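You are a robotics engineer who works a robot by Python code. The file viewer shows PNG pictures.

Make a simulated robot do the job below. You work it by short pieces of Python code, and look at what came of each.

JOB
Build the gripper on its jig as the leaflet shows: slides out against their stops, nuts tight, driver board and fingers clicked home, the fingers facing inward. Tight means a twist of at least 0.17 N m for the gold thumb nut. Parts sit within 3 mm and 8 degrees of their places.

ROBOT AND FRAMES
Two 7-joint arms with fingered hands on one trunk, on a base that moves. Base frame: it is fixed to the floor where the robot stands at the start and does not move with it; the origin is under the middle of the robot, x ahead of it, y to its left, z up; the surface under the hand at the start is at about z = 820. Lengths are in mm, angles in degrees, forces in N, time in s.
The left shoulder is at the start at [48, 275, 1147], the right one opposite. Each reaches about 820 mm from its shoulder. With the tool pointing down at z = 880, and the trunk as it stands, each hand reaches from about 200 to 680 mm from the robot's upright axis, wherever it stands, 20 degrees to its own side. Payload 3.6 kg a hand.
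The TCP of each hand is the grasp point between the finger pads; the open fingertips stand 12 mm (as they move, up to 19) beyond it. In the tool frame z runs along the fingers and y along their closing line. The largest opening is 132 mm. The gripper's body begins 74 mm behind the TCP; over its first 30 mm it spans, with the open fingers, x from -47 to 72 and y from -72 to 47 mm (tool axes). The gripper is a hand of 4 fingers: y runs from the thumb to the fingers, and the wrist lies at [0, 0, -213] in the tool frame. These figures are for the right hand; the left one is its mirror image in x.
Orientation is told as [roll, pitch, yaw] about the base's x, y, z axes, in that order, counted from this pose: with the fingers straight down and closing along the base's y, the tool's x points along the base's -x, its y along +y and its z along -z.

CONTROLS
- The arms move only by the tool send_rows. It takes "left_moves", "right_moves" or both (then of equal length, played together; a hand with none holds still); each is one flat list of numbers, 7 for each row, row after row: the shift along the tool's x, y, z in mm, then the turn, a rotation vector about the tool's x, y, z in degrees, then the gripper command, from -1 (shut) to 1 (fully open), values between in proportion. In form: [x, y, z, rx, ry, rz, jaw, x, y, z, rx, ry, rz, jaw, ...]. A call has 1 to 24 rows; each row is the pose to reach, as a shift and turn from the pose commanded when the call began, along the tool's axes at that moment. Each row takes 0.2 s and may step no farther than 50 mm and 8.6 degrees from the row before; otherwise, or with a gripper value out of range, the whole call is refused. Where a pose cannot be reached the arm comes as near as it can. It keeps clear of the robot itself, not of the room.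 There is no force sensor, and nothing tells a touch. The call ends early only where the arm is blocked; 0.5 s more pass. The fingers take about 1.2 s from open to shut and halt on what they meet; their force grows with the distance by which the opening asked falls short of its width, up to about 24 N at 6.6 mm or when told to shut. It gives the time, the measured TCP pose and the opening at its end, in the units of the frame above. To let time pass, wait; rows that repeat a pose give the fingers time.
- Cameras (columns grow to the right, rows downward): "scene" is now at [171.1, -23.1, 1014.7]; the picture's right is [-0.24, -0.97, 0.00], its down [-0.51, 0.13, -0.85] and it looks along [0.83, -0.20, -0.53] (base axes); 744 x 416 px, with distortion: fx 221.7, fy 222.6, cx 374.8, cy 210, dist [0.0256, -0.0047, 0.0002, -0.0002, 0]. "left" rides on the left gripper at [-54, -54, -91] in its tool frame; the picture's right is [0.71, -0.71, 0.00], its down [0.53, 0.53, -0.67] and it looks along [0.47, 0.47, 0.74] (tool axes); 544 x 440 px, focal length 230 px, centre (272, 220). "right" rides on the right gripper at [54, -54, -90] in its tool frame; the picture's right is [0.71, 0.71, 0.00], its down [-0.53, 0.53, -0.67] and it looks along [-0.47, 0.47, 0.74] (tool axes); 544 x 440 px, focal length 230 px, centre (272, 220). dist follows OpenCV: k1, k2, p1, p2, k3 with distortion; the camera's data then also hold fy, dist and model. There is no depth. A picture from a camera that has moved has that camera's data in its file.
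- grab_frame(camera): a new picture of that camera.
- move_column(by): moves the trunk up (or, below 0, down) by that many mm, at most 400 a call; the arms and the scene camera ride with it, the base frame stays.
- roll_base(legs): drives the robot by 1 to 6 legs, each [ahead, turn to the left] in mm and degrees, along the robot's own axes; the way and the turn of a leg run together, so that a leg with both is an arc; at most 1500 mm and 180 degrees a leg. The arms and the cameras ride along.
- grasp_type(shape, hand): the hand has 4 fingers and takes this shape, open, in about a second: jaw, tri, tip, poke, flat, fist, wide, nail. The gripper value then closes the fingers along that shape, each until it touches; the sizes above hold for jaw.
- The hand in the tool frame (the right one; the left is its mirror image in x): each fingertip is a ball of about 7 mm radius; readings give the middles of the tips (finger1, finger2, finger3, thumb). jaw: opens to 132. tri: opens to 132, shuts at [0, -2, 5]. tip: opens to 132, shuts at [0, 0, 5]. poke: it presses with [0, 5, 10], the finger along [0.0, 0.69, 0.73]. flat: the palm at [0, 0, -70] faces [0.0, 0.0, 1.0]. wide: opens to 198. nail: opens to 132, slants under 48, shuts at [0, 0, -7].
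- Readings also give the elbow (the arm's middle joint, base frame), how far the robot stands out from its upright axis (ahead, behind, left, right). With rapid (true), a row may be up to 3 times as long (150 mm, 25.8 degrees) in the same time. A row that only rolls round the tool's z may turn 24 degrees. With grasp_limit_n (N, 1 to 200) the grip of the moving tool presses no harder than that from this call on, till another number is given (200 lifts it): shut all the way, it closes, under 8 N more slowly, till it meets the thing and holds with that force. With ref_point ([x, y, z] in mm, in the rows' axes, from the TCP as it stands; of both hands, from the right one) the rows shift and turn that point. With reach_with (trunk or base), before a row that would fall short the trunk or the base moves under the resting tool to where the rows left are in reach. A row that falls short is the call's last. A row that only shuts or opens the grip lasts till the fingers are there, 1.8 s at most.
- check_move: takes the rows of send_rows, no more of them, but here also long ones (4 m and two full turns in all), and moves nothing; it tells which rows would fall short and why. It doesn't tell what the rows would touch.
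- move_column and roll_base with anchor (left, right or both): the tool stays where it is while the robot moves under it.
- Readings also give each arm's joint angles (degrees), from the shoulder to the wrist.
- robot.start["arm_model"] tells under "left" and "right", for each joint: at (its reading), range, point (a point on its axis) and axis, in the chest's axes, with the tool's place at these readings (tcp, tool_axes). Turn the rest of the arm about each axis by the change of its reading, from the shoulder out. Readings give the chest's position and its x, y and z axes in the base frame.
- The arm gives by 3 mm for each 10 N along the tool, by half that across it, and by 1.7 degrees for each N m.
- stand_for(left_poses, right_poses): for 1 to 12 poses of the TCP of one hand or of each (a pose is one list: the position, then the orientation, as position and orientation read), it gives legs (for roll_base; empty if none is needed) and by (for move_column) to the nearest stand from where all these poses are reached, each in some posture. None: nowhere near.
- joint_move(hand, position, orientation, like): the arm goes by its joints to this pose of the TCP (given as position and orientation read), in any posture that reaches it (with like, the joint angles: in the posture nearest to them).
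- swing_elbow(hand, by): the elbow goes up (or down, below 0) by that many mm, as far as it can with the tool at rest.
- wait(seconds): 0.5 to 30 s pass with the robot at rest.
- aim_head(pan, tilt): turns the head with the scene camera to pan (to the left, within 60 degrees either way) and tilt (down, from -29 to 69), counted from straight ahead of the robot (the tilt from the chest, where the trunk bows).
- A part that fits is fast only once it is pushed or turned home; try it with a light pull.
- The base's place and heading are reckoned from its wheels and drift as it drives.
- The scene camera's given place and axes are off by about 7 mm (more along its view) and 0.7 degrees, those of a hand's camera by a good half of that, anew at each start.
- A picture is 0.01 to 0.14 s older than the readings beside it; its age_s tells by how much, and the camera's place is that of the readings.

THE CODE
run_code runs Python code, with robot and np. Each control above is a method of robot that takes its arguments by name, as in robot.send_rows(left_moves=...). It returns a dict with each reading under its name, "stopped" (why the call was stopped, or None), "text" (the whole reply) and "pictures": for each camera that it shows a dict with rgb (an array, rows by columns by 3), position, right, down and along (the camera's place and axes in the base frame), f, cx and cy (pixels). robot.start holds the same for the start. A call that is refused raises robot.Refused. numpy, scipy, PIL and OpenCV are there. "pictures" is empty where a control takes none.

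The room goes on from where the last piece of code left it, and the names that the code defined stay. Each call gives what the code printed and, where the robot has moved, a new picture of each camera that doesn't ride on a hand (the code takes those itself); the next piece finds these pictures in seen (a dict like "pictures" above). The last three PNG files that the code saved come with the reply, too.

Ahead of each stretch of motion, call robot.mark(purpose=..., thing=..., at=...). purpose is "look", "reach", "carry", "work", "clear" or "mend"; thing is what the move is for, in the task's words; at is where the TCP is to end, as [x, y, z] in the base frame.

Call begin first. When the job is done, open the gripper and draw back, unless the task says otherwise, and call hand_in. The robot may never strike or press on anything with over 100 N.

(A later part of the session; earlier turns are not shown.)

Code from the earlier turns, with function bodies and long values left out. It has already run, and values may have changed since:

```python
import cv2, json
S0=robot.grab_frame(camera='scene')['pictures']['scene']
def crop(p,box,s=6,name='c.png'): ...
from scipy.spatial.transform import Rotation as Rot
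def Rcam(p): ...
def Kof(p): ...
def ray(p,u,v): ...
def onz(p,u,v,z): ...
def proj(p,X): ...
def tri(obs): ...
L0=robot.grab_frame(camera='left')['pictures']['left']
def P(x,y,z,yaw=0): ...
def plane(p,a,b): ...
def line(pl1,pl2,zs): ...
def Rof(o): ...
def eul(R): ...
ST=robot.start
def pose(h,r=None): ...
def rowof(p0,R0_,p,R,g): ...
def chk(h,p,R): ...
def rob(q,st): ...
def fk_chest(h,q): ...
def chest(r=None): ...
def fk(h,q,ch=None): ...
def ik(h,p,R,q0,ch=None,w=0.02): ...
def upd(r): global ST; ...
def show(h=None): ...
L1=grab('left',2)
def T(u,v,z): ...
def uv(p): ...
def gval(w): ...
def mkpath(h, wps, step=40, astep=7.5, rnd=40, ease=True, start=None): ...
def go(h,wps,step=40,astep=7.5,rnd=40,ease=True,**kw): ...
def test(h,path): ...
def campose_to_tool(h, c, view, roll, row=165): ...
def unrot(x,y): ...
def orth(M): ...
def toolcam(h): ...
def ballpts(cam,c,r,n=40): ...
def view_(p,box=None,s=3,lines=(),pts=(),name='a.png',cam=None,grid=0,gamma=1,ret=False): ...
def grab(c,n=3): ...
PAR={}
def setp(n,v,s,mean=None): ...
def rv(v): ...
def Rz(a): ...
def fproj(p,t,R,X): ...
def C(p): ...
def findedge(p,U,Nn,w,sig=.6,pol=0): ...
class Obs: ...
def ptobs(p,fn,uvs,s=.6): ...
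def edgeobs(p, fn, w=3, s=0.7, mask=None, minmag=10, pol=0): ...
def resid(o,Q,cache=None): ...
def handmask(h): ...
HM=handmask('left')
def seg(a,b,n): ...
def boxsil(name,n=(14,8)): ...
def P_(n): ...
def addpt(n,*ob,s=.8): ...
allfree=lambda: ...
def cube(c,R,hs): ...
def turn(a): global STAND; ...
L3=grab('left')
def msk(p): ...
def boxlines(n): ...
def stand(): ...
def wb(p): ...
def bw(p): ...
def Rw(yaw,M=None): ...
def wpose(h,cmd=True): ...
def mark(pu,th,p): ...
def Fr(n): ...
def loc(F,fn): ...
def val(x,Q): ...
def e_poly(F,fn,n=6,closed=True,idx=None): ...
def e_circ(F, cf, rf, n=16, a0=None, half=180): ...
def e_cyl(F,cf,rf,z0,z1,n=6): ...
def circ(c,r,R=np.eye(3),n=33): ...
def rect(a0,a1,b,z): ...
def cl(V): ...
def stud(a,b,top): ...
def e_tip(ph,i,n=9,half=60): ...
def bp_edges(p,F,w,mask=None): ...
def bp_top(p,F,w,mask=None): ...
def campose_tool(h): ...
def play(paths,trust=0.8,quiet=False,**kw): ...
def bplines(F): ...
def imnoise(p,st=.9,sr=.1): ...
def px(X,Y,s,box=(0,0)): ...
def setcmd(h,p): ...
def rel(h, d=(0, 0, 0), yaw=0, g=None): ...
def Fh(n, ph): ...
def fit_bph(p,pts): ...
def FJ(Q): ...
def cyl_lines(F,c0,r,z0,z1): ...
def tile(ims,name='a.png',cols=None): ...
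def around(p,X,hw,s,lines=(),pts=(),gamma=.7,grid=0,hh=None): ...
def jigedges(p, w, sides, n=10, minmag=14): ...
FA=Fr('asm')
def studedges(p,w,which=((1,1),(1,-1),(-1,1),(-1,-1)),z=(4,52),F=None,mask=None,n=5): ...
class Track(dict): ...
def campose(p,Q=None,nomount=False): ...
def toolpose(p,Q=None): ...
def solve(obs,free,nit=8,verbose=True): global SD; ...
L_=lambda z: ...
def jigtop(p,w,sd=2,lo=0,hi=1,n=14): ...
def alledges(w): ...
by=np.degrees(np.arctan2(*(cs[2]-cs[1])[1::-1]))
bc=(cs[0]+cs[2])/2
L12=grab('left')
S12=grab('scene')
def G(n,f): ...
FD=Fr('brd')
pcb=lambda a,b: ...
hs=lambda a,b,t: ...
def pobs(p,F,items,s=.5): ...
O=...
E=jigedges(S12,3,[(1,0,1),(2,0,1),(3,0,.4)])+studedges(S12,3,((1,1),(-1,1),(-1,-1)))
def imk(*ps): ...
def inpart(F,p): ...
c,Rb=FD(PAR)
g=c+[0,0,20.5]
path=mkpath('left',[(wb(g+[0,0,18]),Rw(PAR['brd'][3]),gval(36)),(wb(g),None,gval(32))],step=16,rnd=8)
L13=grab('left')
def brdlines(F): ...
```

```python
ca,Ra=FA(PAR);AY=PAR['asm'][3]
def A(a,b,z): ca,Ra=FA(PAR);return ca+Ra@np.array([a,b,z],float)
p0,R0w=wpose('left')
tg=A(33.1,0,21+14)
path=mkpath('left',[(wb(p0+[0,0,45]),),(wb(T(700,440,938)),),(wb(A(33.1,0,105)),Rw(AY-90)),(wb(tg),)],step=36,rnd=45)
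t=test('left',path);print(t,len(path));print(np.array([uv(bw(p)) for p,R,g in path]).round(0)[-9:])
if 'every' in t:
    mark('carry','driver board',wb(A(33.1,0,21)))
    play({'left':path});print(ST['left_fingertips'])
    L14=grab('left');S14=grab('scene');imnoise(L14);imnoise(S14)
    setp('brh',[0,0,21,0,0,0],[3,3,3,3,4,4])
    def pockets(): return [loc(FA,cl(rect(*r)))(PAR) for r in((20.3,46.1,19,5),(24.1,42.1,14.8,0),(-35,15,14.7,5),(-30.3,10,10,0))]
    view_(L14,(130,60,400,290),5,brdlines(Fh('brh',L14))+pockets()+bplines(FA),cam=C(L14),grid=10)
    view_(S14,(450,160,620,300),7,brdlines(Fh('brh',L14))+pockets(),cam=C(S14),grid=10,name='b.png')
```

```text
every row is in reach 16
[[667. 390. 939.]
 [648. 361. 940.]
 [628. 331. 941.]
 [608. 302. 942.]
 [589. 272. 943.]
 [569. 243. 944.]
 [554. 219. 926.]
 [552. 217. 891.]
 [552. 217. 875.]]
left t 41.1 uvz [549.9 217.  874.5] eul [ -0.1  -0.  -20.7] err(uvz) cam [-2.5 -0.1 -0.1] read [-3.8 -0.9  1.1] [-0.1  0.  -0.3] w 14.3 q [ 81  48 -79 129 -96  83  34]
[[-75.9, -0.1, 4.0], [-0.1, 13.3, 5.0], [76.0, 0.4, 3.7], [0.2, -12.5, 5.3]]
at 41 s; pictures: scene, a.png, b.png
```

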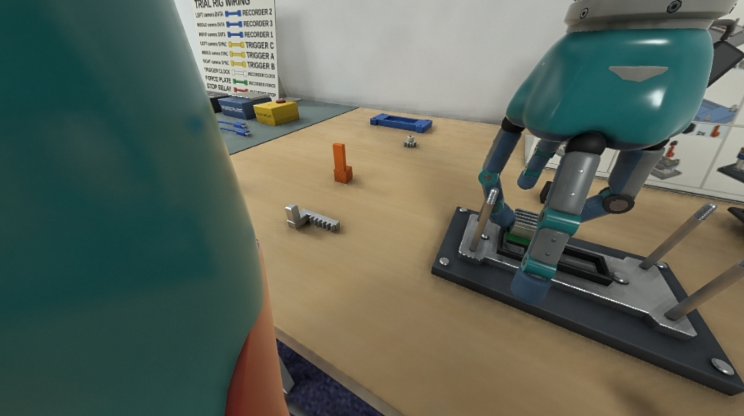

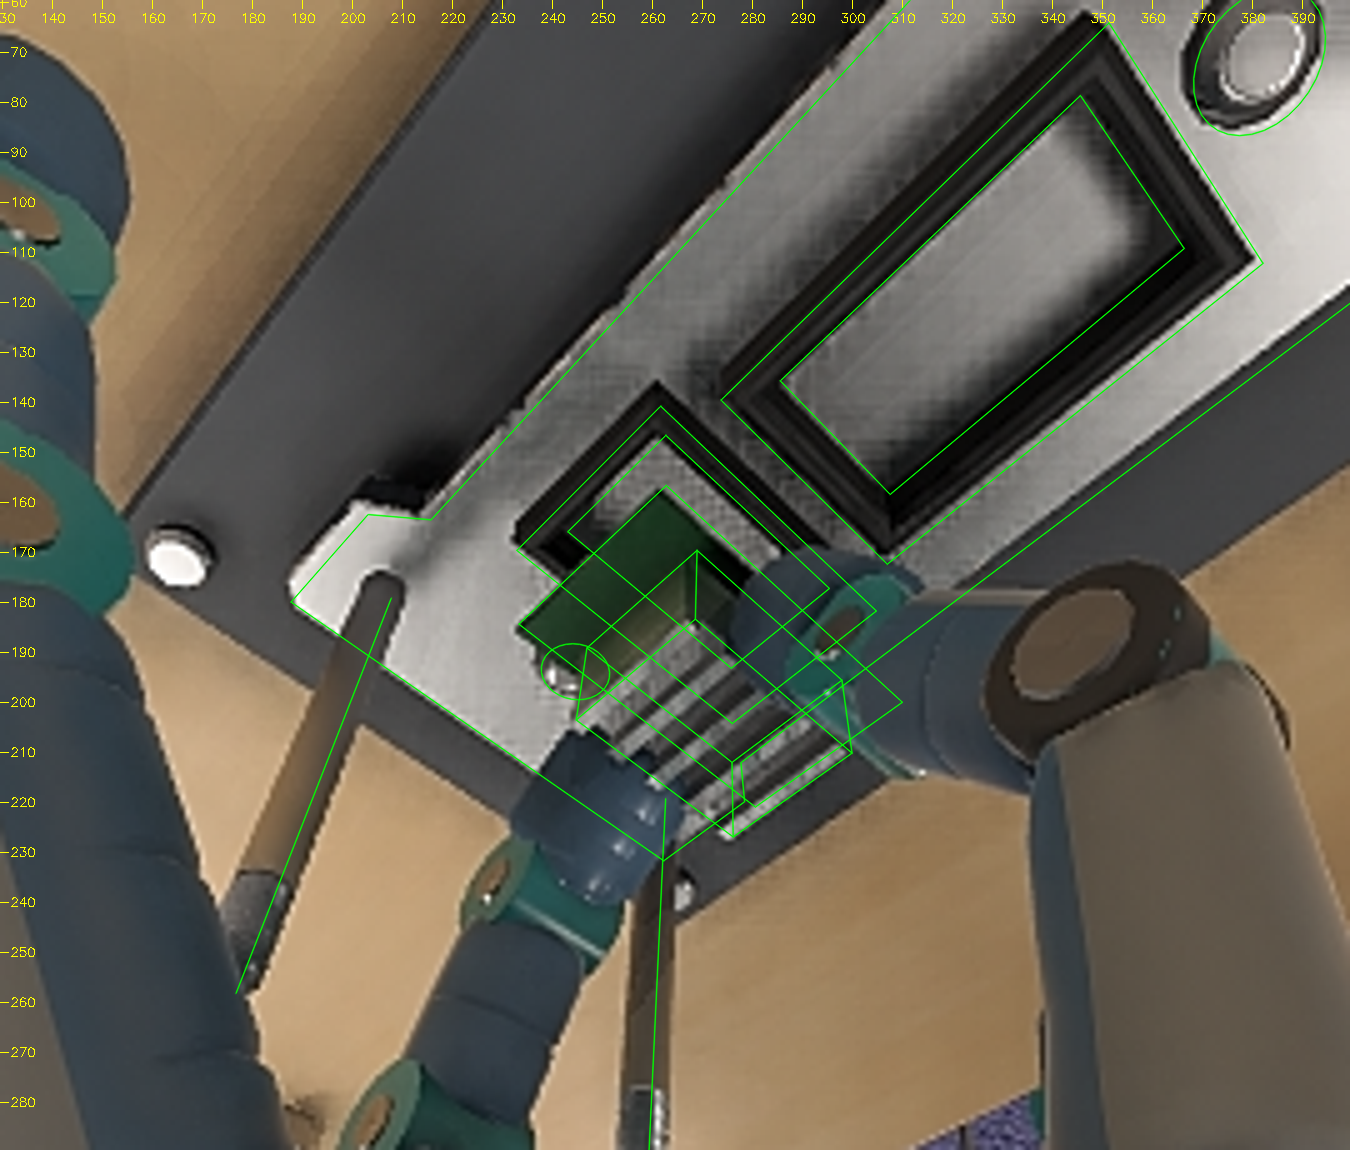

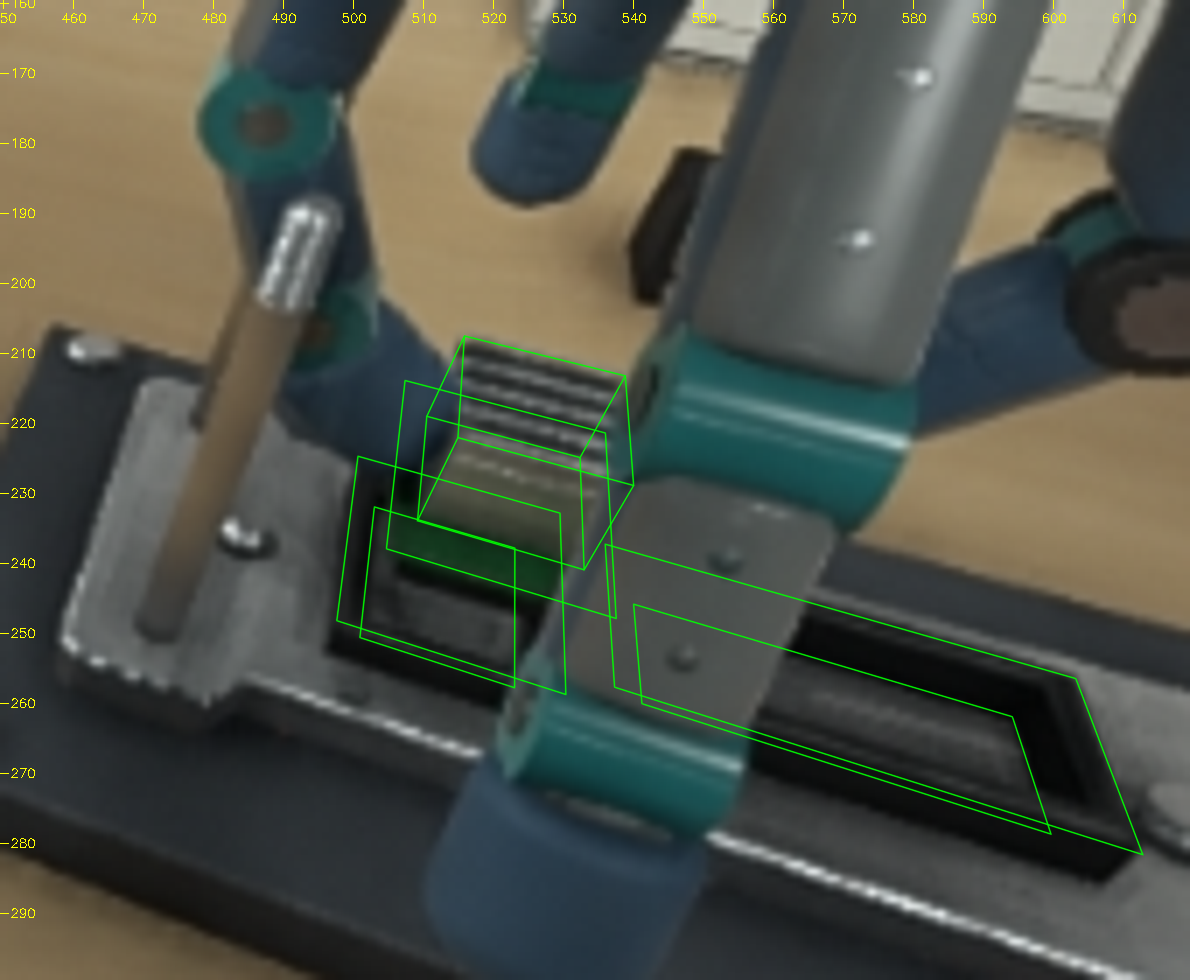

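```python
imnoise(L14);imnoise(S14)
def hole(j,n=12,a0=None,half=180): return e_circ(FA,lambda Q:[Q['bpg'][3+j],0,0],lambda Q:Q['bpo'][3+j],n,a0,half)
def waist(s,a0,a1,n=8): return e_poly(FA,lambda Q:[[a0,s*Q['bpo'][1],0],[a1,s*Q['bpo'][1],0]],n,False)
b14=(130,60)
O=[ptobs(L14,P_('sBL'),[px(179,563,5,b14)],1.),ptobs(L14,loc(FA,lambda Q:[Q['bpg'][4],0,0]),[px(1250,52,5,b14)],1.5)]
F14=Fh('brh',L14)
OB=pobs(L14,F14,[(pcb(1,1),px(516,630,5,b14)),(hs(1,-1,1),px(691,621,5,b14)),(hs(1,1,1),px(574,722,5,b14)),(hs(-1,1,1),px(729,838,5,b14))],.6)
OB+=pobs(S14,F14,[(hs(1,1,1),px(464,337,7,(450,160))),(pcb(-1,1),px(388,551,7,(450,160)))],.8)
for w in(4,2):
    E=studedges(L14,w,((1,-1),))+studedges(L14,w,((1,1),),z=(25,52))+[edgeobs(L14,waist(1,-45,-5),w)]+jigedges(L14,w,[(0,.55,.9),(1,.6,.85)])
    E+=jigedges(S14,w,[(1,0,1),(2,0,.3),(2,.5,1),(3,0,.4)])+studedges(S14,w,((1,1),(-1,1),(-1,-1)))
    E+=[edgeobs(L14,e_poly(F14,lambda Q:[pcb(1,1)(Q),pcb(1,-1)(Q),pcb(.5,-1)(Q)],6,False),2,s=.5)]
    solve(O+OB+E,['brh']+imk(L14,S14),verbose=w==2)
print(PAR[imk(L14)[0]],PAR[imk(S14)[0]],[resid(o,PAR).round(1) for o in O+OB])
def inasm(F): c,R=F(PAR);ca,Ra=FA(PAR);return Ra.T@(c-ca),Rot.from_matrix(Ra.T@R).as_euler('xyz',degrees=True)
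print(inasm(F14))
view_(L14,(220,50,400,190),8,pockets(),cam=C(L14),grid=10,gamma=.55)
```

```text
brh [-0.28  0.47 20.6   0.45  0.75 -0.08] +- [0.3  0.39 0.45 0.53 1.03 0.94]
[-1.05  0.27  0.4  -0.02  0.04 -0.02] [ 0.55 -0.07  0.29 -0.04 -0.01  0.  ] [array([-0.2, -0.1]), array([-0.1,  0.5]), array([-0.5, -0.3]), array([-0.1, -0.2]), array([-0.4,  0.2]), array([0.4, 0.2]), array([0.1, 0.1]), array([-0.2,  0.2])]
(array([33.23,  3.31, 14.67]), array([  0.6 ,  -0.07, -89.9 ]))
at 41 s; pictures: a.png
```

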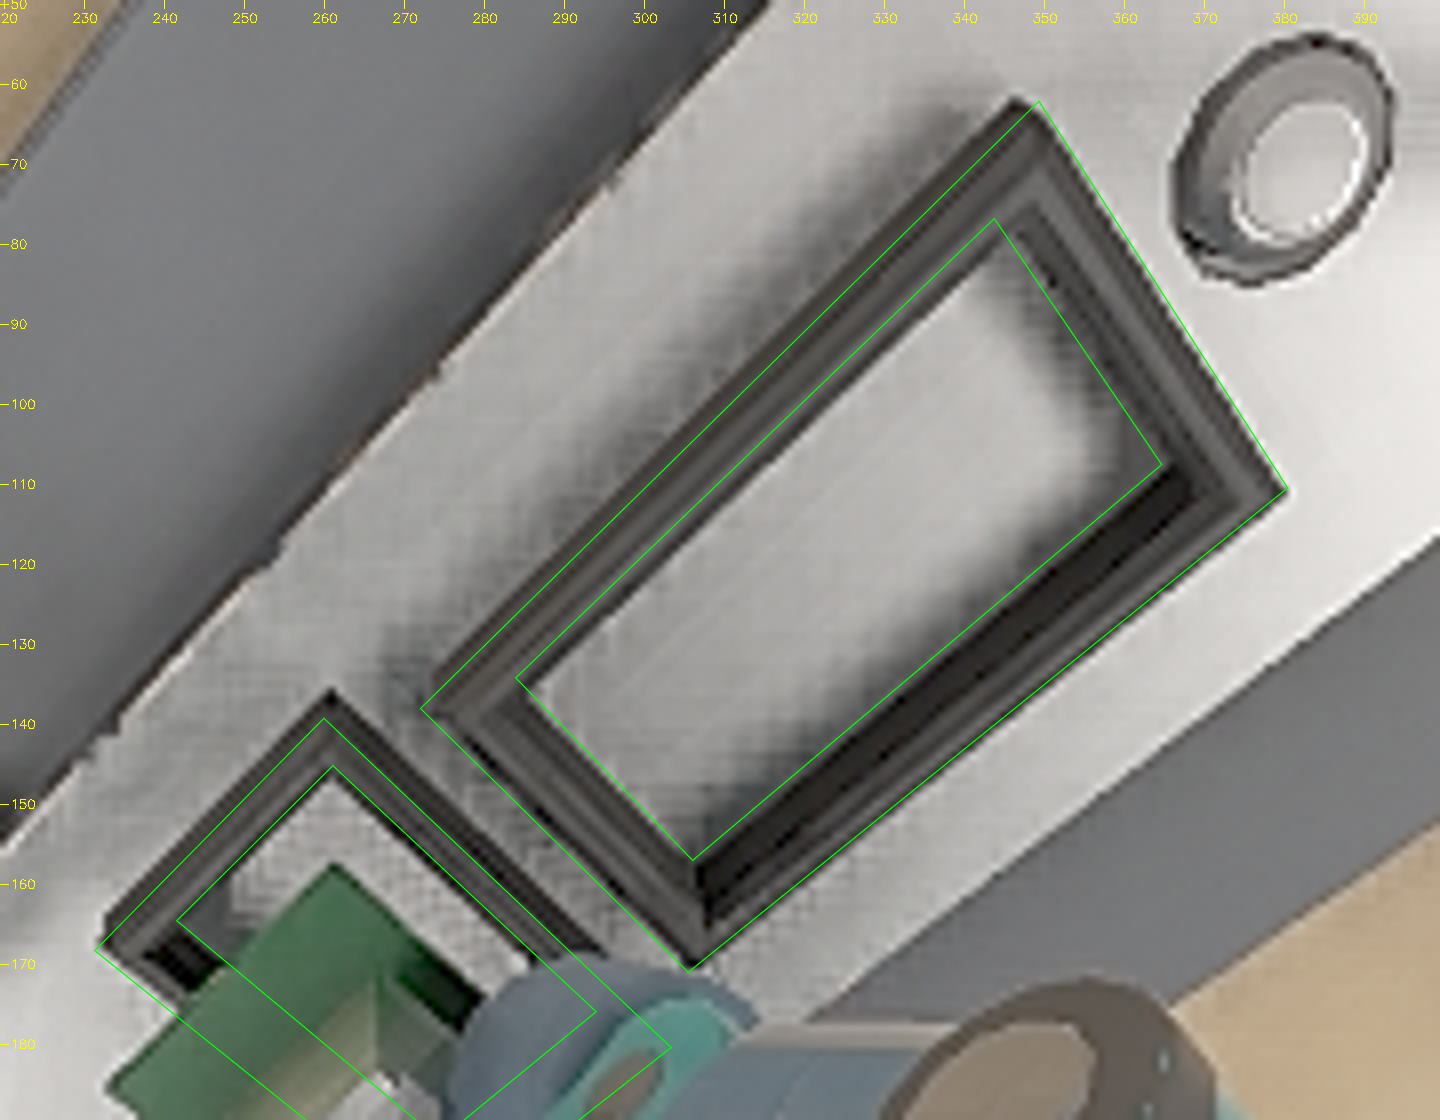

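```python
setcmd('left',L14)
d=Ra@[-.2,-3.3,0]
mark('work','driver board',wb(A(33,0,20.6)))
play({'left':[rel('left',d*f+[0,0,-z]) for f,z in((.6,3),(1,6.5),(1,9),(1,12),(1,14.5),(1,16.5),(1,18))]},trust=0)
L15=grab('left');S15=grab('scene');imnoise(L15);imnoise(S15)
def fitboard(L,S):
    F=Fh('brh',L)
    for w in(4,2):
        E=studedges(L,w,((1,-1),))+studedges(L,w,((1,1),),z=(30,52))+[edgeobs(L,waist(1,-45,-15),w),edgeobs(L,hole(1),w,minmag=20)]+jigedges(L,w,[(0,.55,.9),(1,.6,.85)])
        E+=jigedges(S,w,[(1,0,1),(2,0,.3),(2,.5,1),(3,0,.4)])+studedges(S,w,((1,1),(-1,1),(-1,-1)))
        solve(E,imk(L,S))
    return F
F15=fitboard(L15,S15);print(inasm(F15))
tile([around(L15,A(33,0,10),55,7,brdlines(F15)+pockets()),around(S15,A(33,0,10),35,11,brdlines(F15)+pockets())])
```

```text
left t 42.8 uvz [552.9 216.8 860.7] eul [ -0.3  -0.3 -20.7] err(uvz) cam [0.8 0.2 3.9] read [0.3 1.1 3.5] [-0.3 -0.2 -0. ] w 14.4 q [ 80  48 -80 128 -99  82  33]
(array([32.49,  0.06, -0.08]), array([  0.33,  -0.39, -89.98]))
at 43 s; pictures: scene, a.png
```

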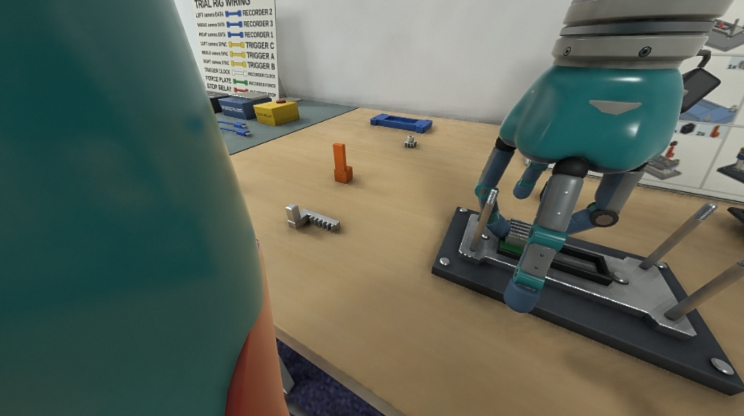

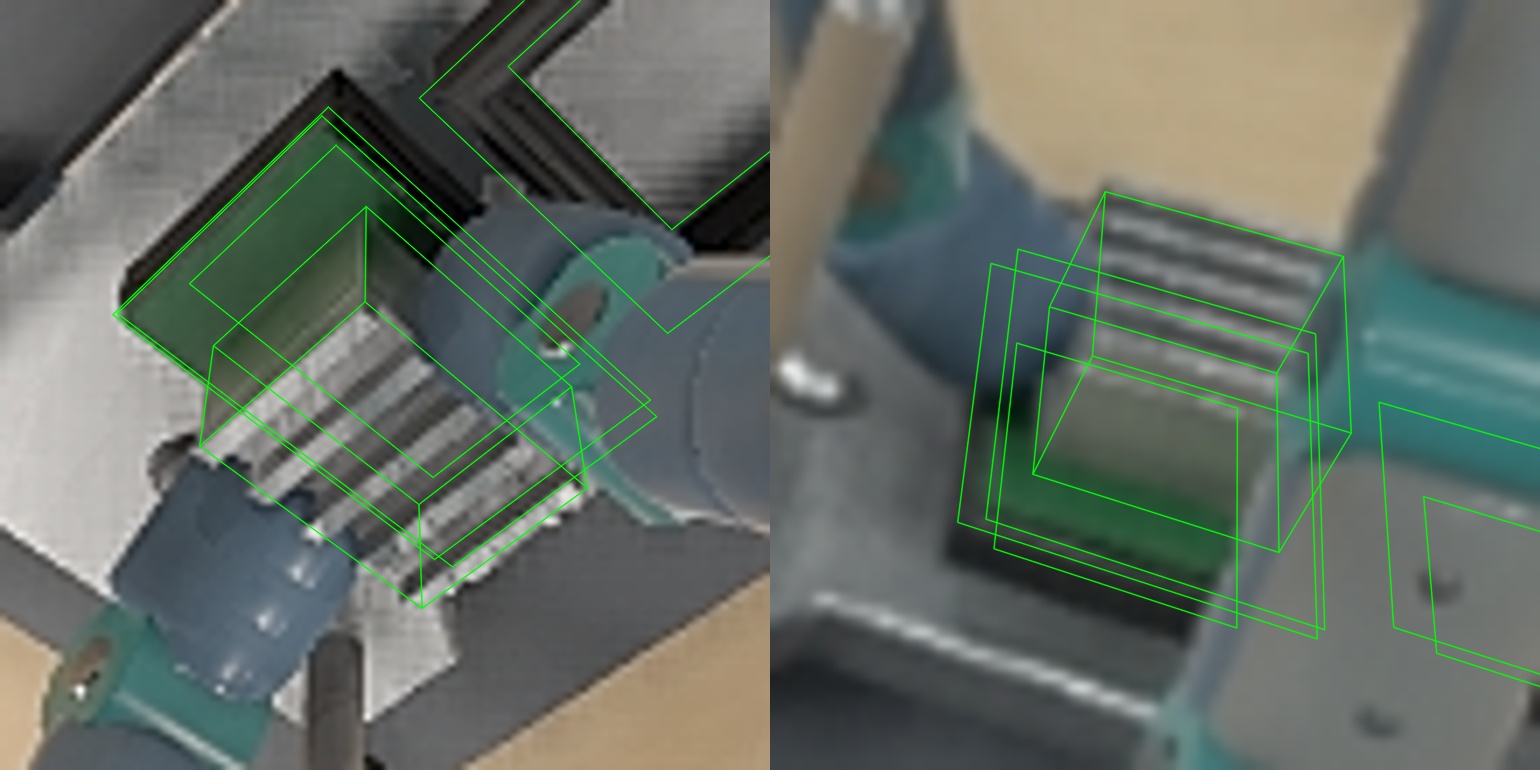

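```python
play({'left':[rel('left',[0,0,-z]) for z in(1.5,3)]},trust=0)
L16=grab('left');imnoise(L16)
play({'left':[rel('left',[0,0,z]) for z in(4,7.5,9.3)]},trust=0)
L17=grab('left');S17=grab('scene');imnoise(L17);imnoise(S17)
tile([around(p,A(33,0,10),55,5) for p in(L15,L16,L17)]+[view_(p,(450,180,560,290),5,ret=True,gamma=.7) for p in(S14,S15,S17)],cols=3)
```

```text
left t 43.5 uvz [552.8 217.  860.4] eul [ -0.3  -0.3 -20.7] err(uvz) cam [0.8 0.4 6.5] read [0.3 1.3 6.2] [-0.3 -0.3 -0. ] w 14.9 q [ 80  48 -80 128 -99  82  33]
left t 44.4 uvz [553.2 216.1 862.2] eul [ -0.2   0.  -20.5] err(uvz) cam [ 1.1 -0.5 -0.9] read [ 1.2  1.  -0.2] [-0.   0.   0.2] w 14.6 q [ 80  48 -81 128 -98  81  33]
at 44 s; pictures: scene, a.png
```

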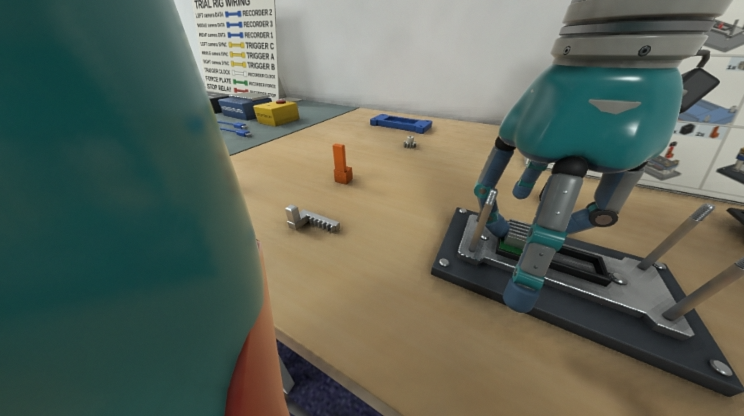

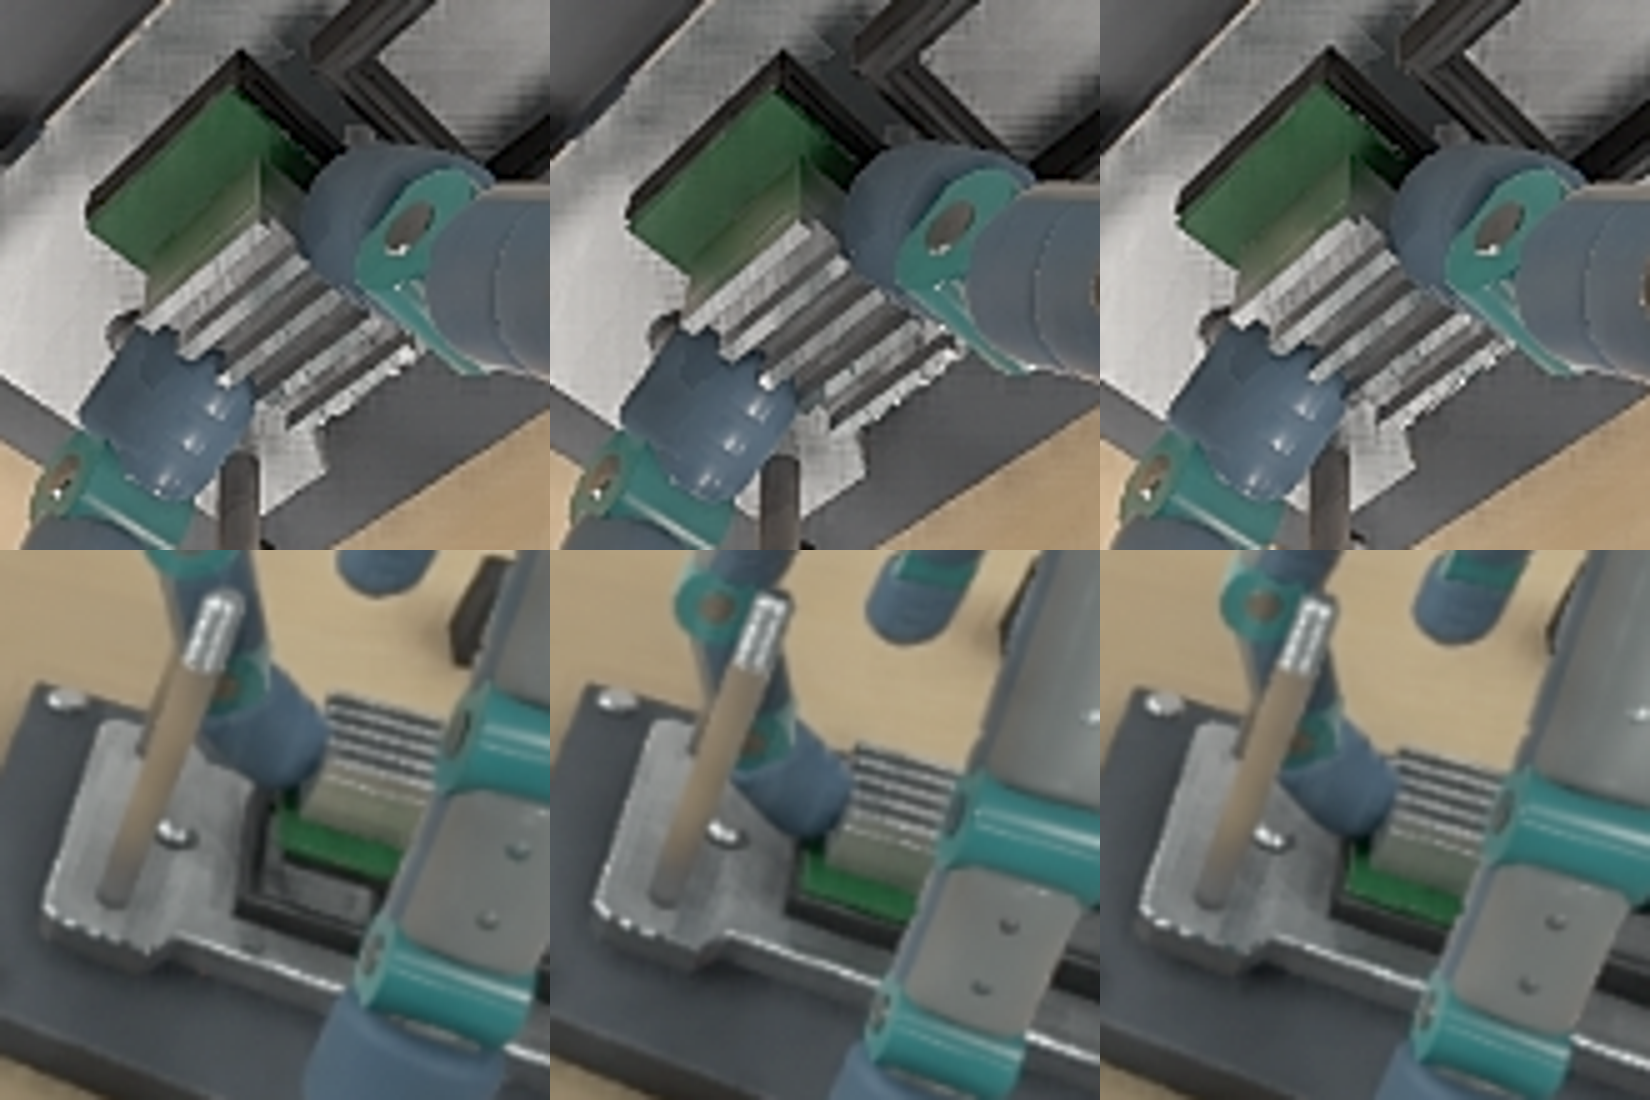

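```python
def shift(p,q,c,hw=10):
    x,y=int(round(c[0])),int(round(c[1]));g=lambda i:cv2.cvtColor(i['rgb'],cv2.COLOR_RGB2GRAY).astype(np.float32)
    Wm=np.float32([[1,0,x-hw],[0,1,y-hw]]);_,Wm=cv2.findTransformECC(g(p)[y-hw:y+hw,x-hw:x+hw],g(q),Wm,cv2.MOTION_TRANSLATION,(3,100,1e-5),None,1);return Wm[:,2]-[x-hw,y-hw]
for n,X in dict(jigscrew=PAR['p_sBL'],ear=A(70,-30,0),motorpocket=A(13,-13,3),heatsink=A(33,-10,20),pcbcorner=A(44,-18,6)).items():
    c=proj(C(L16),X)[0];print(n,c,shift(L16,L17,c,8),'expected for a 1.8 mm rise',proj(C(L16),X-[0,0,1.8])[0]-c)
```

```text
jigscrew [163.63 187.58] [ 0.81 -1.72] expected for a 1.8 mm rise [ 0.99 -1.55]
ear [196.71 193.26] [ 0.35 -0.61] expected for a 1.8 mm rise [ 0.72 -1.65]
motorpocket [282.73 152.37] [-0.64 -0.66] expected for a 1.8 mm rise [-0.11 -1.49]
heatsink [259.66 196.35] [ 0.68 -2.05] expected for a 1.8 mm rise [ 0.15 -2.  ]
pcbcorner [237.34 185.03] [-0.06 -0.82] expected for a 1.8 mm rise [ 0.36 -1.71]
at 44 s; pictures: none, as the robot has not moved
```

```python
mark('clear','driver board',wb(A(33,0,105)))
w=rel('left',[0,0,-3.2])
play({'left':[w,(w[0],w[1],gval(32))]+[rel('left',[0,0,z],g=gval(g)) for z,g in((6,34),(30,36),(60,40),(80,44))]},grasp_limit_n=200)
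mark('reach','motor',wb(T(483,586,850)))
turn(23)
S18=grab('scene');L18=grab('left');R18=grab('right')
for p in(S18,L18,R18): imnoise(p)
show()
view_(L18,s=2);view_(R18,s=2,name='b.png')
```

```text
left t 46.8 uvz [553.4 216.4 943.2] eul [ -0.3   0.  -20.8] err(uvz) cam [ 1.3 -0.2 -0. ] read [0.5 0.9 0.9] [-0.1  0.1 -0.1] w 44.7 q [ 88  51 -73 129 -85  87  32]
[271.4, 148.6, -24.5] 48.7
left [621.6, 135.5, 943.2] [-0.2, -0.1, 2.3] w 44.8 q [88.1, 51.2, -72.6, 129.1, -85.0, 86.6, 32.5]
right [475.6, -225.7, 985.4] [0.1, -0.5, 28.8] w 132.0 q [74.9, 74.6, -54.7, 131.9, -78.3, 94.5, 111.8]
at 49 s; pictures: scene, a.png, b.png
```

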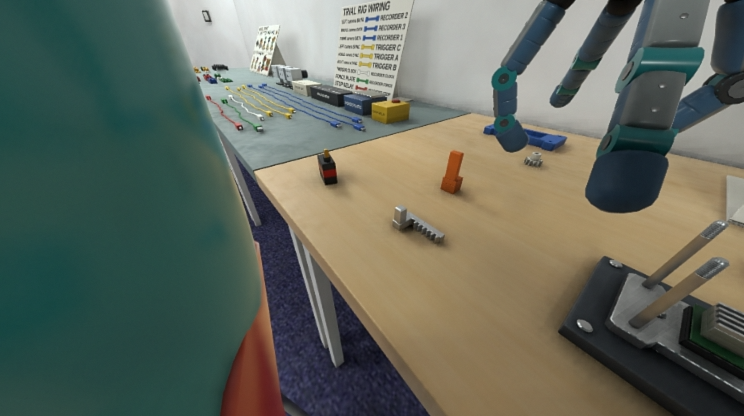

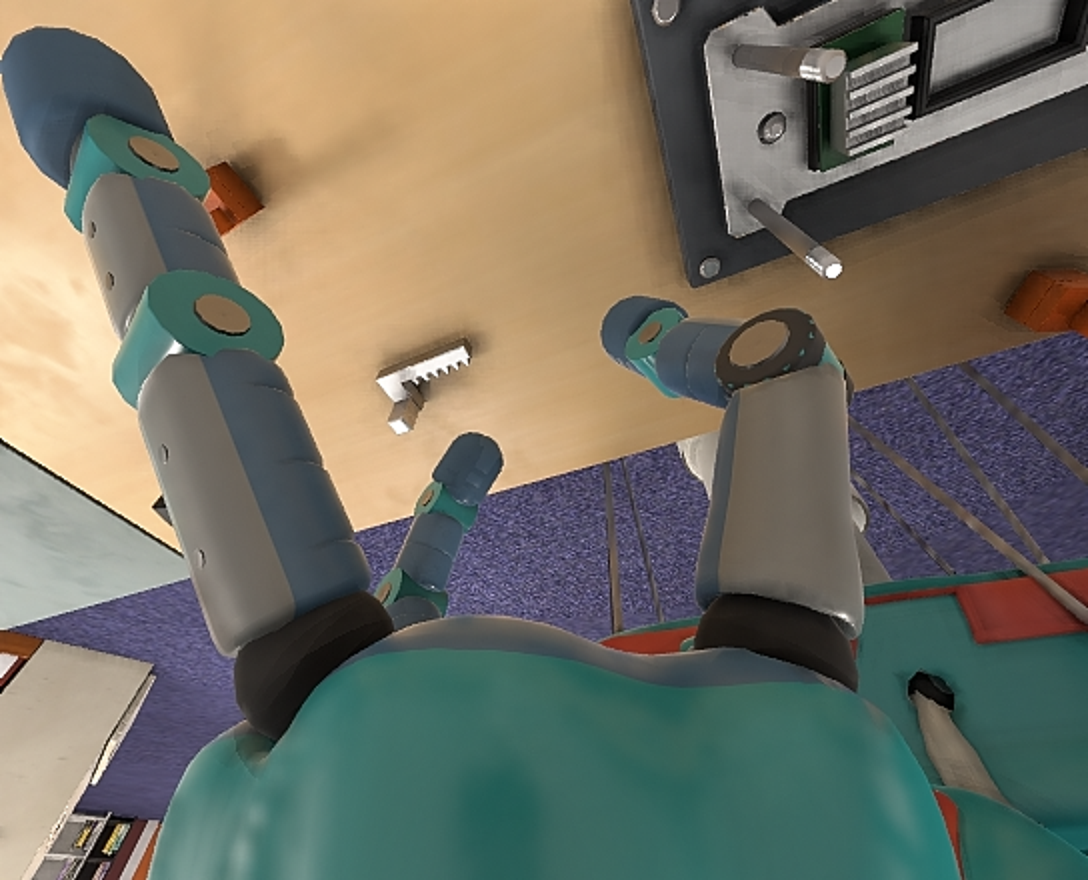

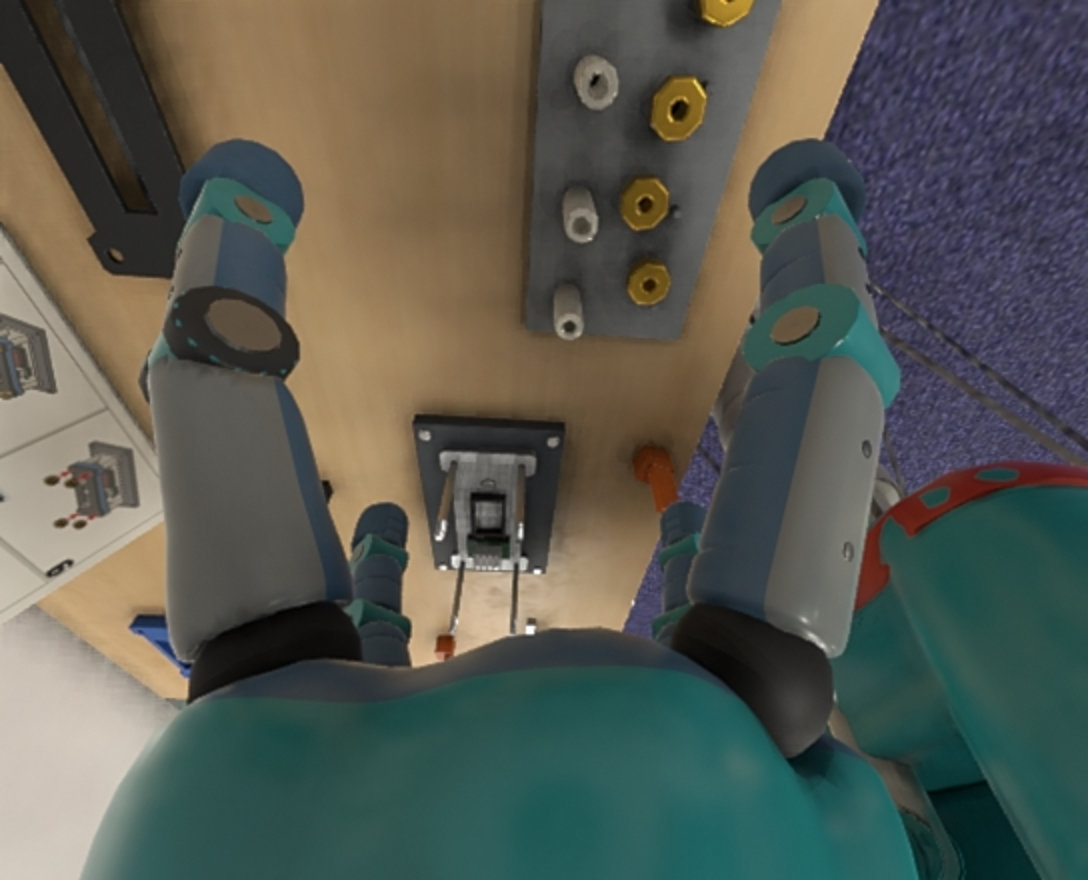

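```python
O=[ptobs(L18,P_('sFL'),[px(709,267,2)],.7),ptobs(L18,loc(FA,stud(1,1,1)),[px(833,270,2)],.7),ptobs(L18,loc(FA,stud(1,-1,1)),[px(830,65,2)],.7),ptobs(S18,P_('sFL'),[(584,326)],1),ptobs(S18,P_('sBL'),[(616,263.5)],1),
   ptobs(R18,P_('sFR'),[px(553,440,2)],.7),ptobs(R18,P_('sBR'),[px(425,435,2)],.7)]
fr=['stand3']+imk(S18,L18,R18);solve(O,fr)
for w in(3,2):
    E=studedges(L18,w,((1,1),(1,-1)))+jigedges(L18,w,[(1,.1,1),(2,0,.5)])+jigedges(S18,w,[(1,0,1),(2,0,.4)])+studedges(S18,w,((1,1),(1,-1)))+[edgeobs(R18,boxsil(n),w,mask=HM,minmag=14) for n in('jig','tray')]
    solve(O+E,fr,verbose=w==2)
print([PAR[k] for k in fr[1:]]);E18=O+E
Xm=T(483,586,845)
tile([around(p,Xm,hw,480/(2*hw),grid=5 if hw<25 else 10) for p,hw in((S18,24),(S0,24),(L0,24),(L1,15),(L3,15))],cols=3)
```

```text
stand3 [-1.15 -0.86  0.02] +- [0.72 0.68 0.28]
stand3 [-0.9  -1.59  0.11] +- [0.6  0.6  0.09]
[array([ 1.18, -0.03,  0.79, -0.02, -0.06, -0.03]), array([-1.12,  0.5 ,  0.39, -0.  ,  0.02, -0.06]), array([-0.16, -0.59,  0.48,  0.09, -0.04,  0.09])]
at 49 s; pictures: a.png
```

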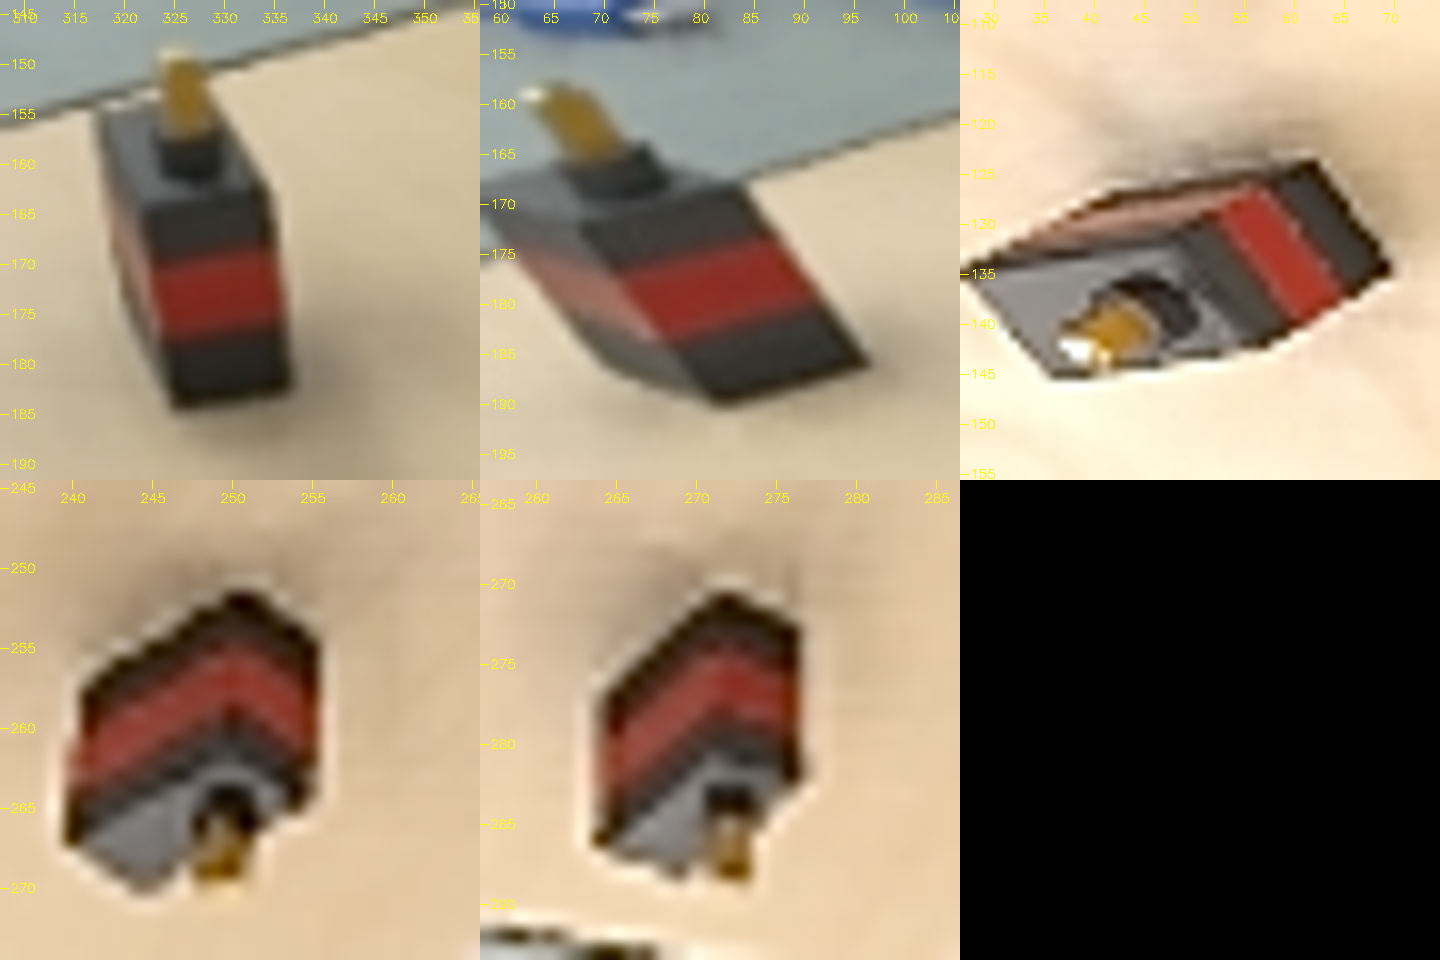

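```python
setp('mot',np.r_[T(490,595,820.2),230],[15,15,.3,20]);setp('mog',[20,10,34,10,52],[2,1,4,3,4]);FM=Fr('mot')
mc=lambda a,b,t:G('mog',lambda l,w,h,sx,sh:[a*l,b*w,h*t]);msh=G('mog',lambda l,w,h,sx,sh:[sx,0,sh])
O=pobs(S18,FM,[(mc(1,-1,0),(324.7,184.5)),(mc(1,1,0),(336.8,183)),(mc(1,-1,1),(321.7,164.3)),(mc(1,1,1),(334.5,162.3)),(mc(-1,-1,1),(317,155)),(msh,(325.5,149))],.6)
O+=pobs(L0,FM,[(mc(1,1,0),(62,123.3)),(mc(1,-1,0),(70,134.5)),(mc(-1,1,1),(26.5,135)),(mc(-1,-1,1),(36,145.5)),(mc(1,-1,1),(56.5,142.3)),(mc(1,1,1),(48.5,131.5)),(msh,(39,142.5))],.6)
O+=pobs(L1,FM,[(mc(1,1,0),(250.6,251.3)),(mc(1,-1,0),(255.6,254.4)),(mc(-1,1,0),(240.5,257.7)),(mc(-1,1,1),(239.4,267.2)),(msh,(249.3,268.7))],.6)
solve(O,['mot','mog']);print([resid(o,PAR).round(1) for o in O]);MO=O
c,Rm=FM(PAR);my=PAR['mot'][3]-180;print(uv(c))
setcmd('left',L18)
path=mkpath('left',[(wb(T(520,480,935)),Rw(30)),(wb(c+[0,0,80]),Rw(my),gval(44))],rnd=60)
print(test('left',path+[(wb(c+[0,0,29]),Rw(my),0)]),len(path))
```

```text
mot [659.5  401.18 820.22 233.27] +- [0.39 0.62 0.28 0.87]
mog [19.46  9.5  34.12 10.31 52.2 ] +- [0.49 0.26 0.65 1.49 1.32]
[array([0.3, 0.6]), array([ 0.1, -0.1]), array([0.4, 0.6]), array([0.2, 0.6]), array([0.1, 0.2]), array([0.1, 1. ]), array([-0.2,  0.7]), array([-0.2,  0.3]), array([-0.4, -0. ]), array([-0.3,  0.5]), array([-0.1,  0.5]), array([-1.1,  0. ]), array([-0.3,  0.1]), array([ 0.6, -0.3]), array([0.4, 0.1]), array([ 0.7, -0.7]), array([ 0.5, -0.1]), array([0.5, 1.3])]
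[482.51 602.55 820.22]
every row is in reach 8
at 49 s; pictures: scene
```

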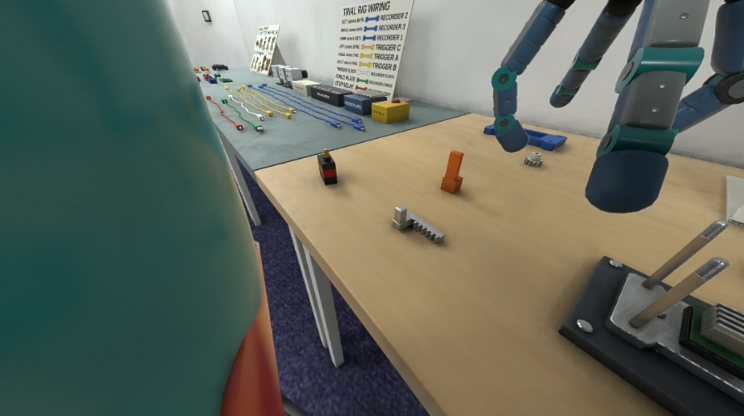

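```python
mark('reach','motor',wb(c+[0,0,29]))
play({'left':path})
L19=grab('left');imnoise(L19)
def motlines(F):
    l,w,h,sx,sh=PAR['mog'];c,R=F(PAR);return cube(c+R@[0,0,h/2],R,np.array([l,w,h/2]))+[loc(F,[[sx,0,h],[sx,0,sh]])(PAR)]
tile([around(L19,c+[0,0,25],55,9,motlines(FM),grid=10)])
```

```text
left t 51.5 uvz [484.2 602.5 900.6] eul [-0.2  0.2 52.9] err(uvz) cam [ 1.7 -0.1  0.4] read [1.  0.4 1. ] [-0.3 -0.1 -0.3] w 44.8 q [ -8  98   4 142 -90  80  37]
at 52 s; pictures: scene, a.png
```

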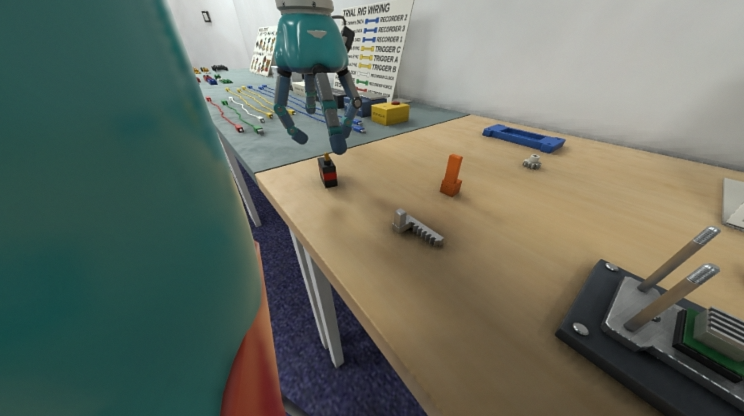

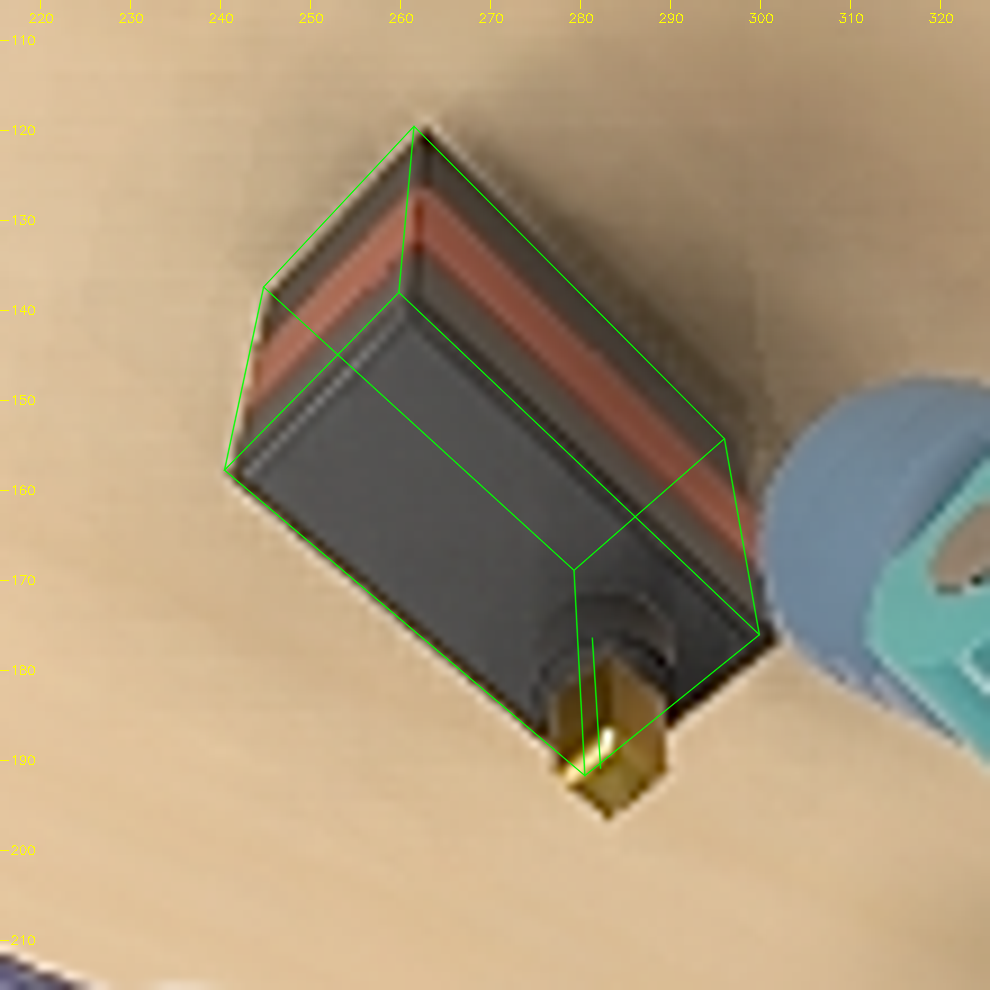

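```python
PAR['mog'][:2]=[19.6,9.7]
O=pobs(L19,FM,[(mc(-1,1,0),(262.5,119.3)),(mc(-1,-1,0),(245.3,137.5)),(mc(-1,-1,1),(241,158)),(mc(1,1,1),(302.3,176.5)),(msh,(283.2,192.3))],.5)
def motedges(p,F,w=2): return [edgeobs(p,e_poly(F,lambda Q:[mc(*k)(Q) for k in((0,1,0),(-1,1,0),(-1,-1,0),(-1,-1,1),(.6,-1,1))],6,False),w,s=.5)]
solve(O+MO,['mot','mog']+imk(L19),verbose=False);solve(O+MO+motedges(L19,FM),['mot','mog']+imk(L19));print(inpart(FM,L19))
setcmd('left',L19);c,Rm=FM(PAR);my=PAR['mot'][3]-180
g=c+Rm@[-1,0,29]
path=mkpath('left',[(wb(g+[0,0,20]),Rw(my),gval(38)),(wb(g),None,gval(33))],step=18,rnd=8)
play({'left':path+[(path[-1][0],path[-1][1],-1)]},grasp_limit_n=14,trust=0)
L20=grab('left');imnoise(L20)
setp('moh',[-1,0,29,180,0,0],[3,3,3,3,4,4]);F20=Fh('moh',L20)
tile([around(L20,c+[0,0,25],60,8,motlines(F20),grid=10)])
```

```text
mot [659.44 400.95 820.27 233.09] +- [0.3  0.43 0.27 0.42]
mog [19.59  9.77 34.3  10.32 52.98] +- [0.23 0.11 0.43 0.44 0.6 ]
(array([-1.02,  1.25, 79.97]), array([ -0.21,   0.18, 179.83]))
left t 54.2 uvz [481.4 604.  848.6] eul [-0.   0.1 53.5] err(uvz) cam [-1.4  0.7 -0.7] read [-1.   0.  -0.1] [-0.1  0.1  0.4] w 16.1 q [  -3   91  -11  141 -102   80   39]
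at 54 s; pictures: scene, a.png
```

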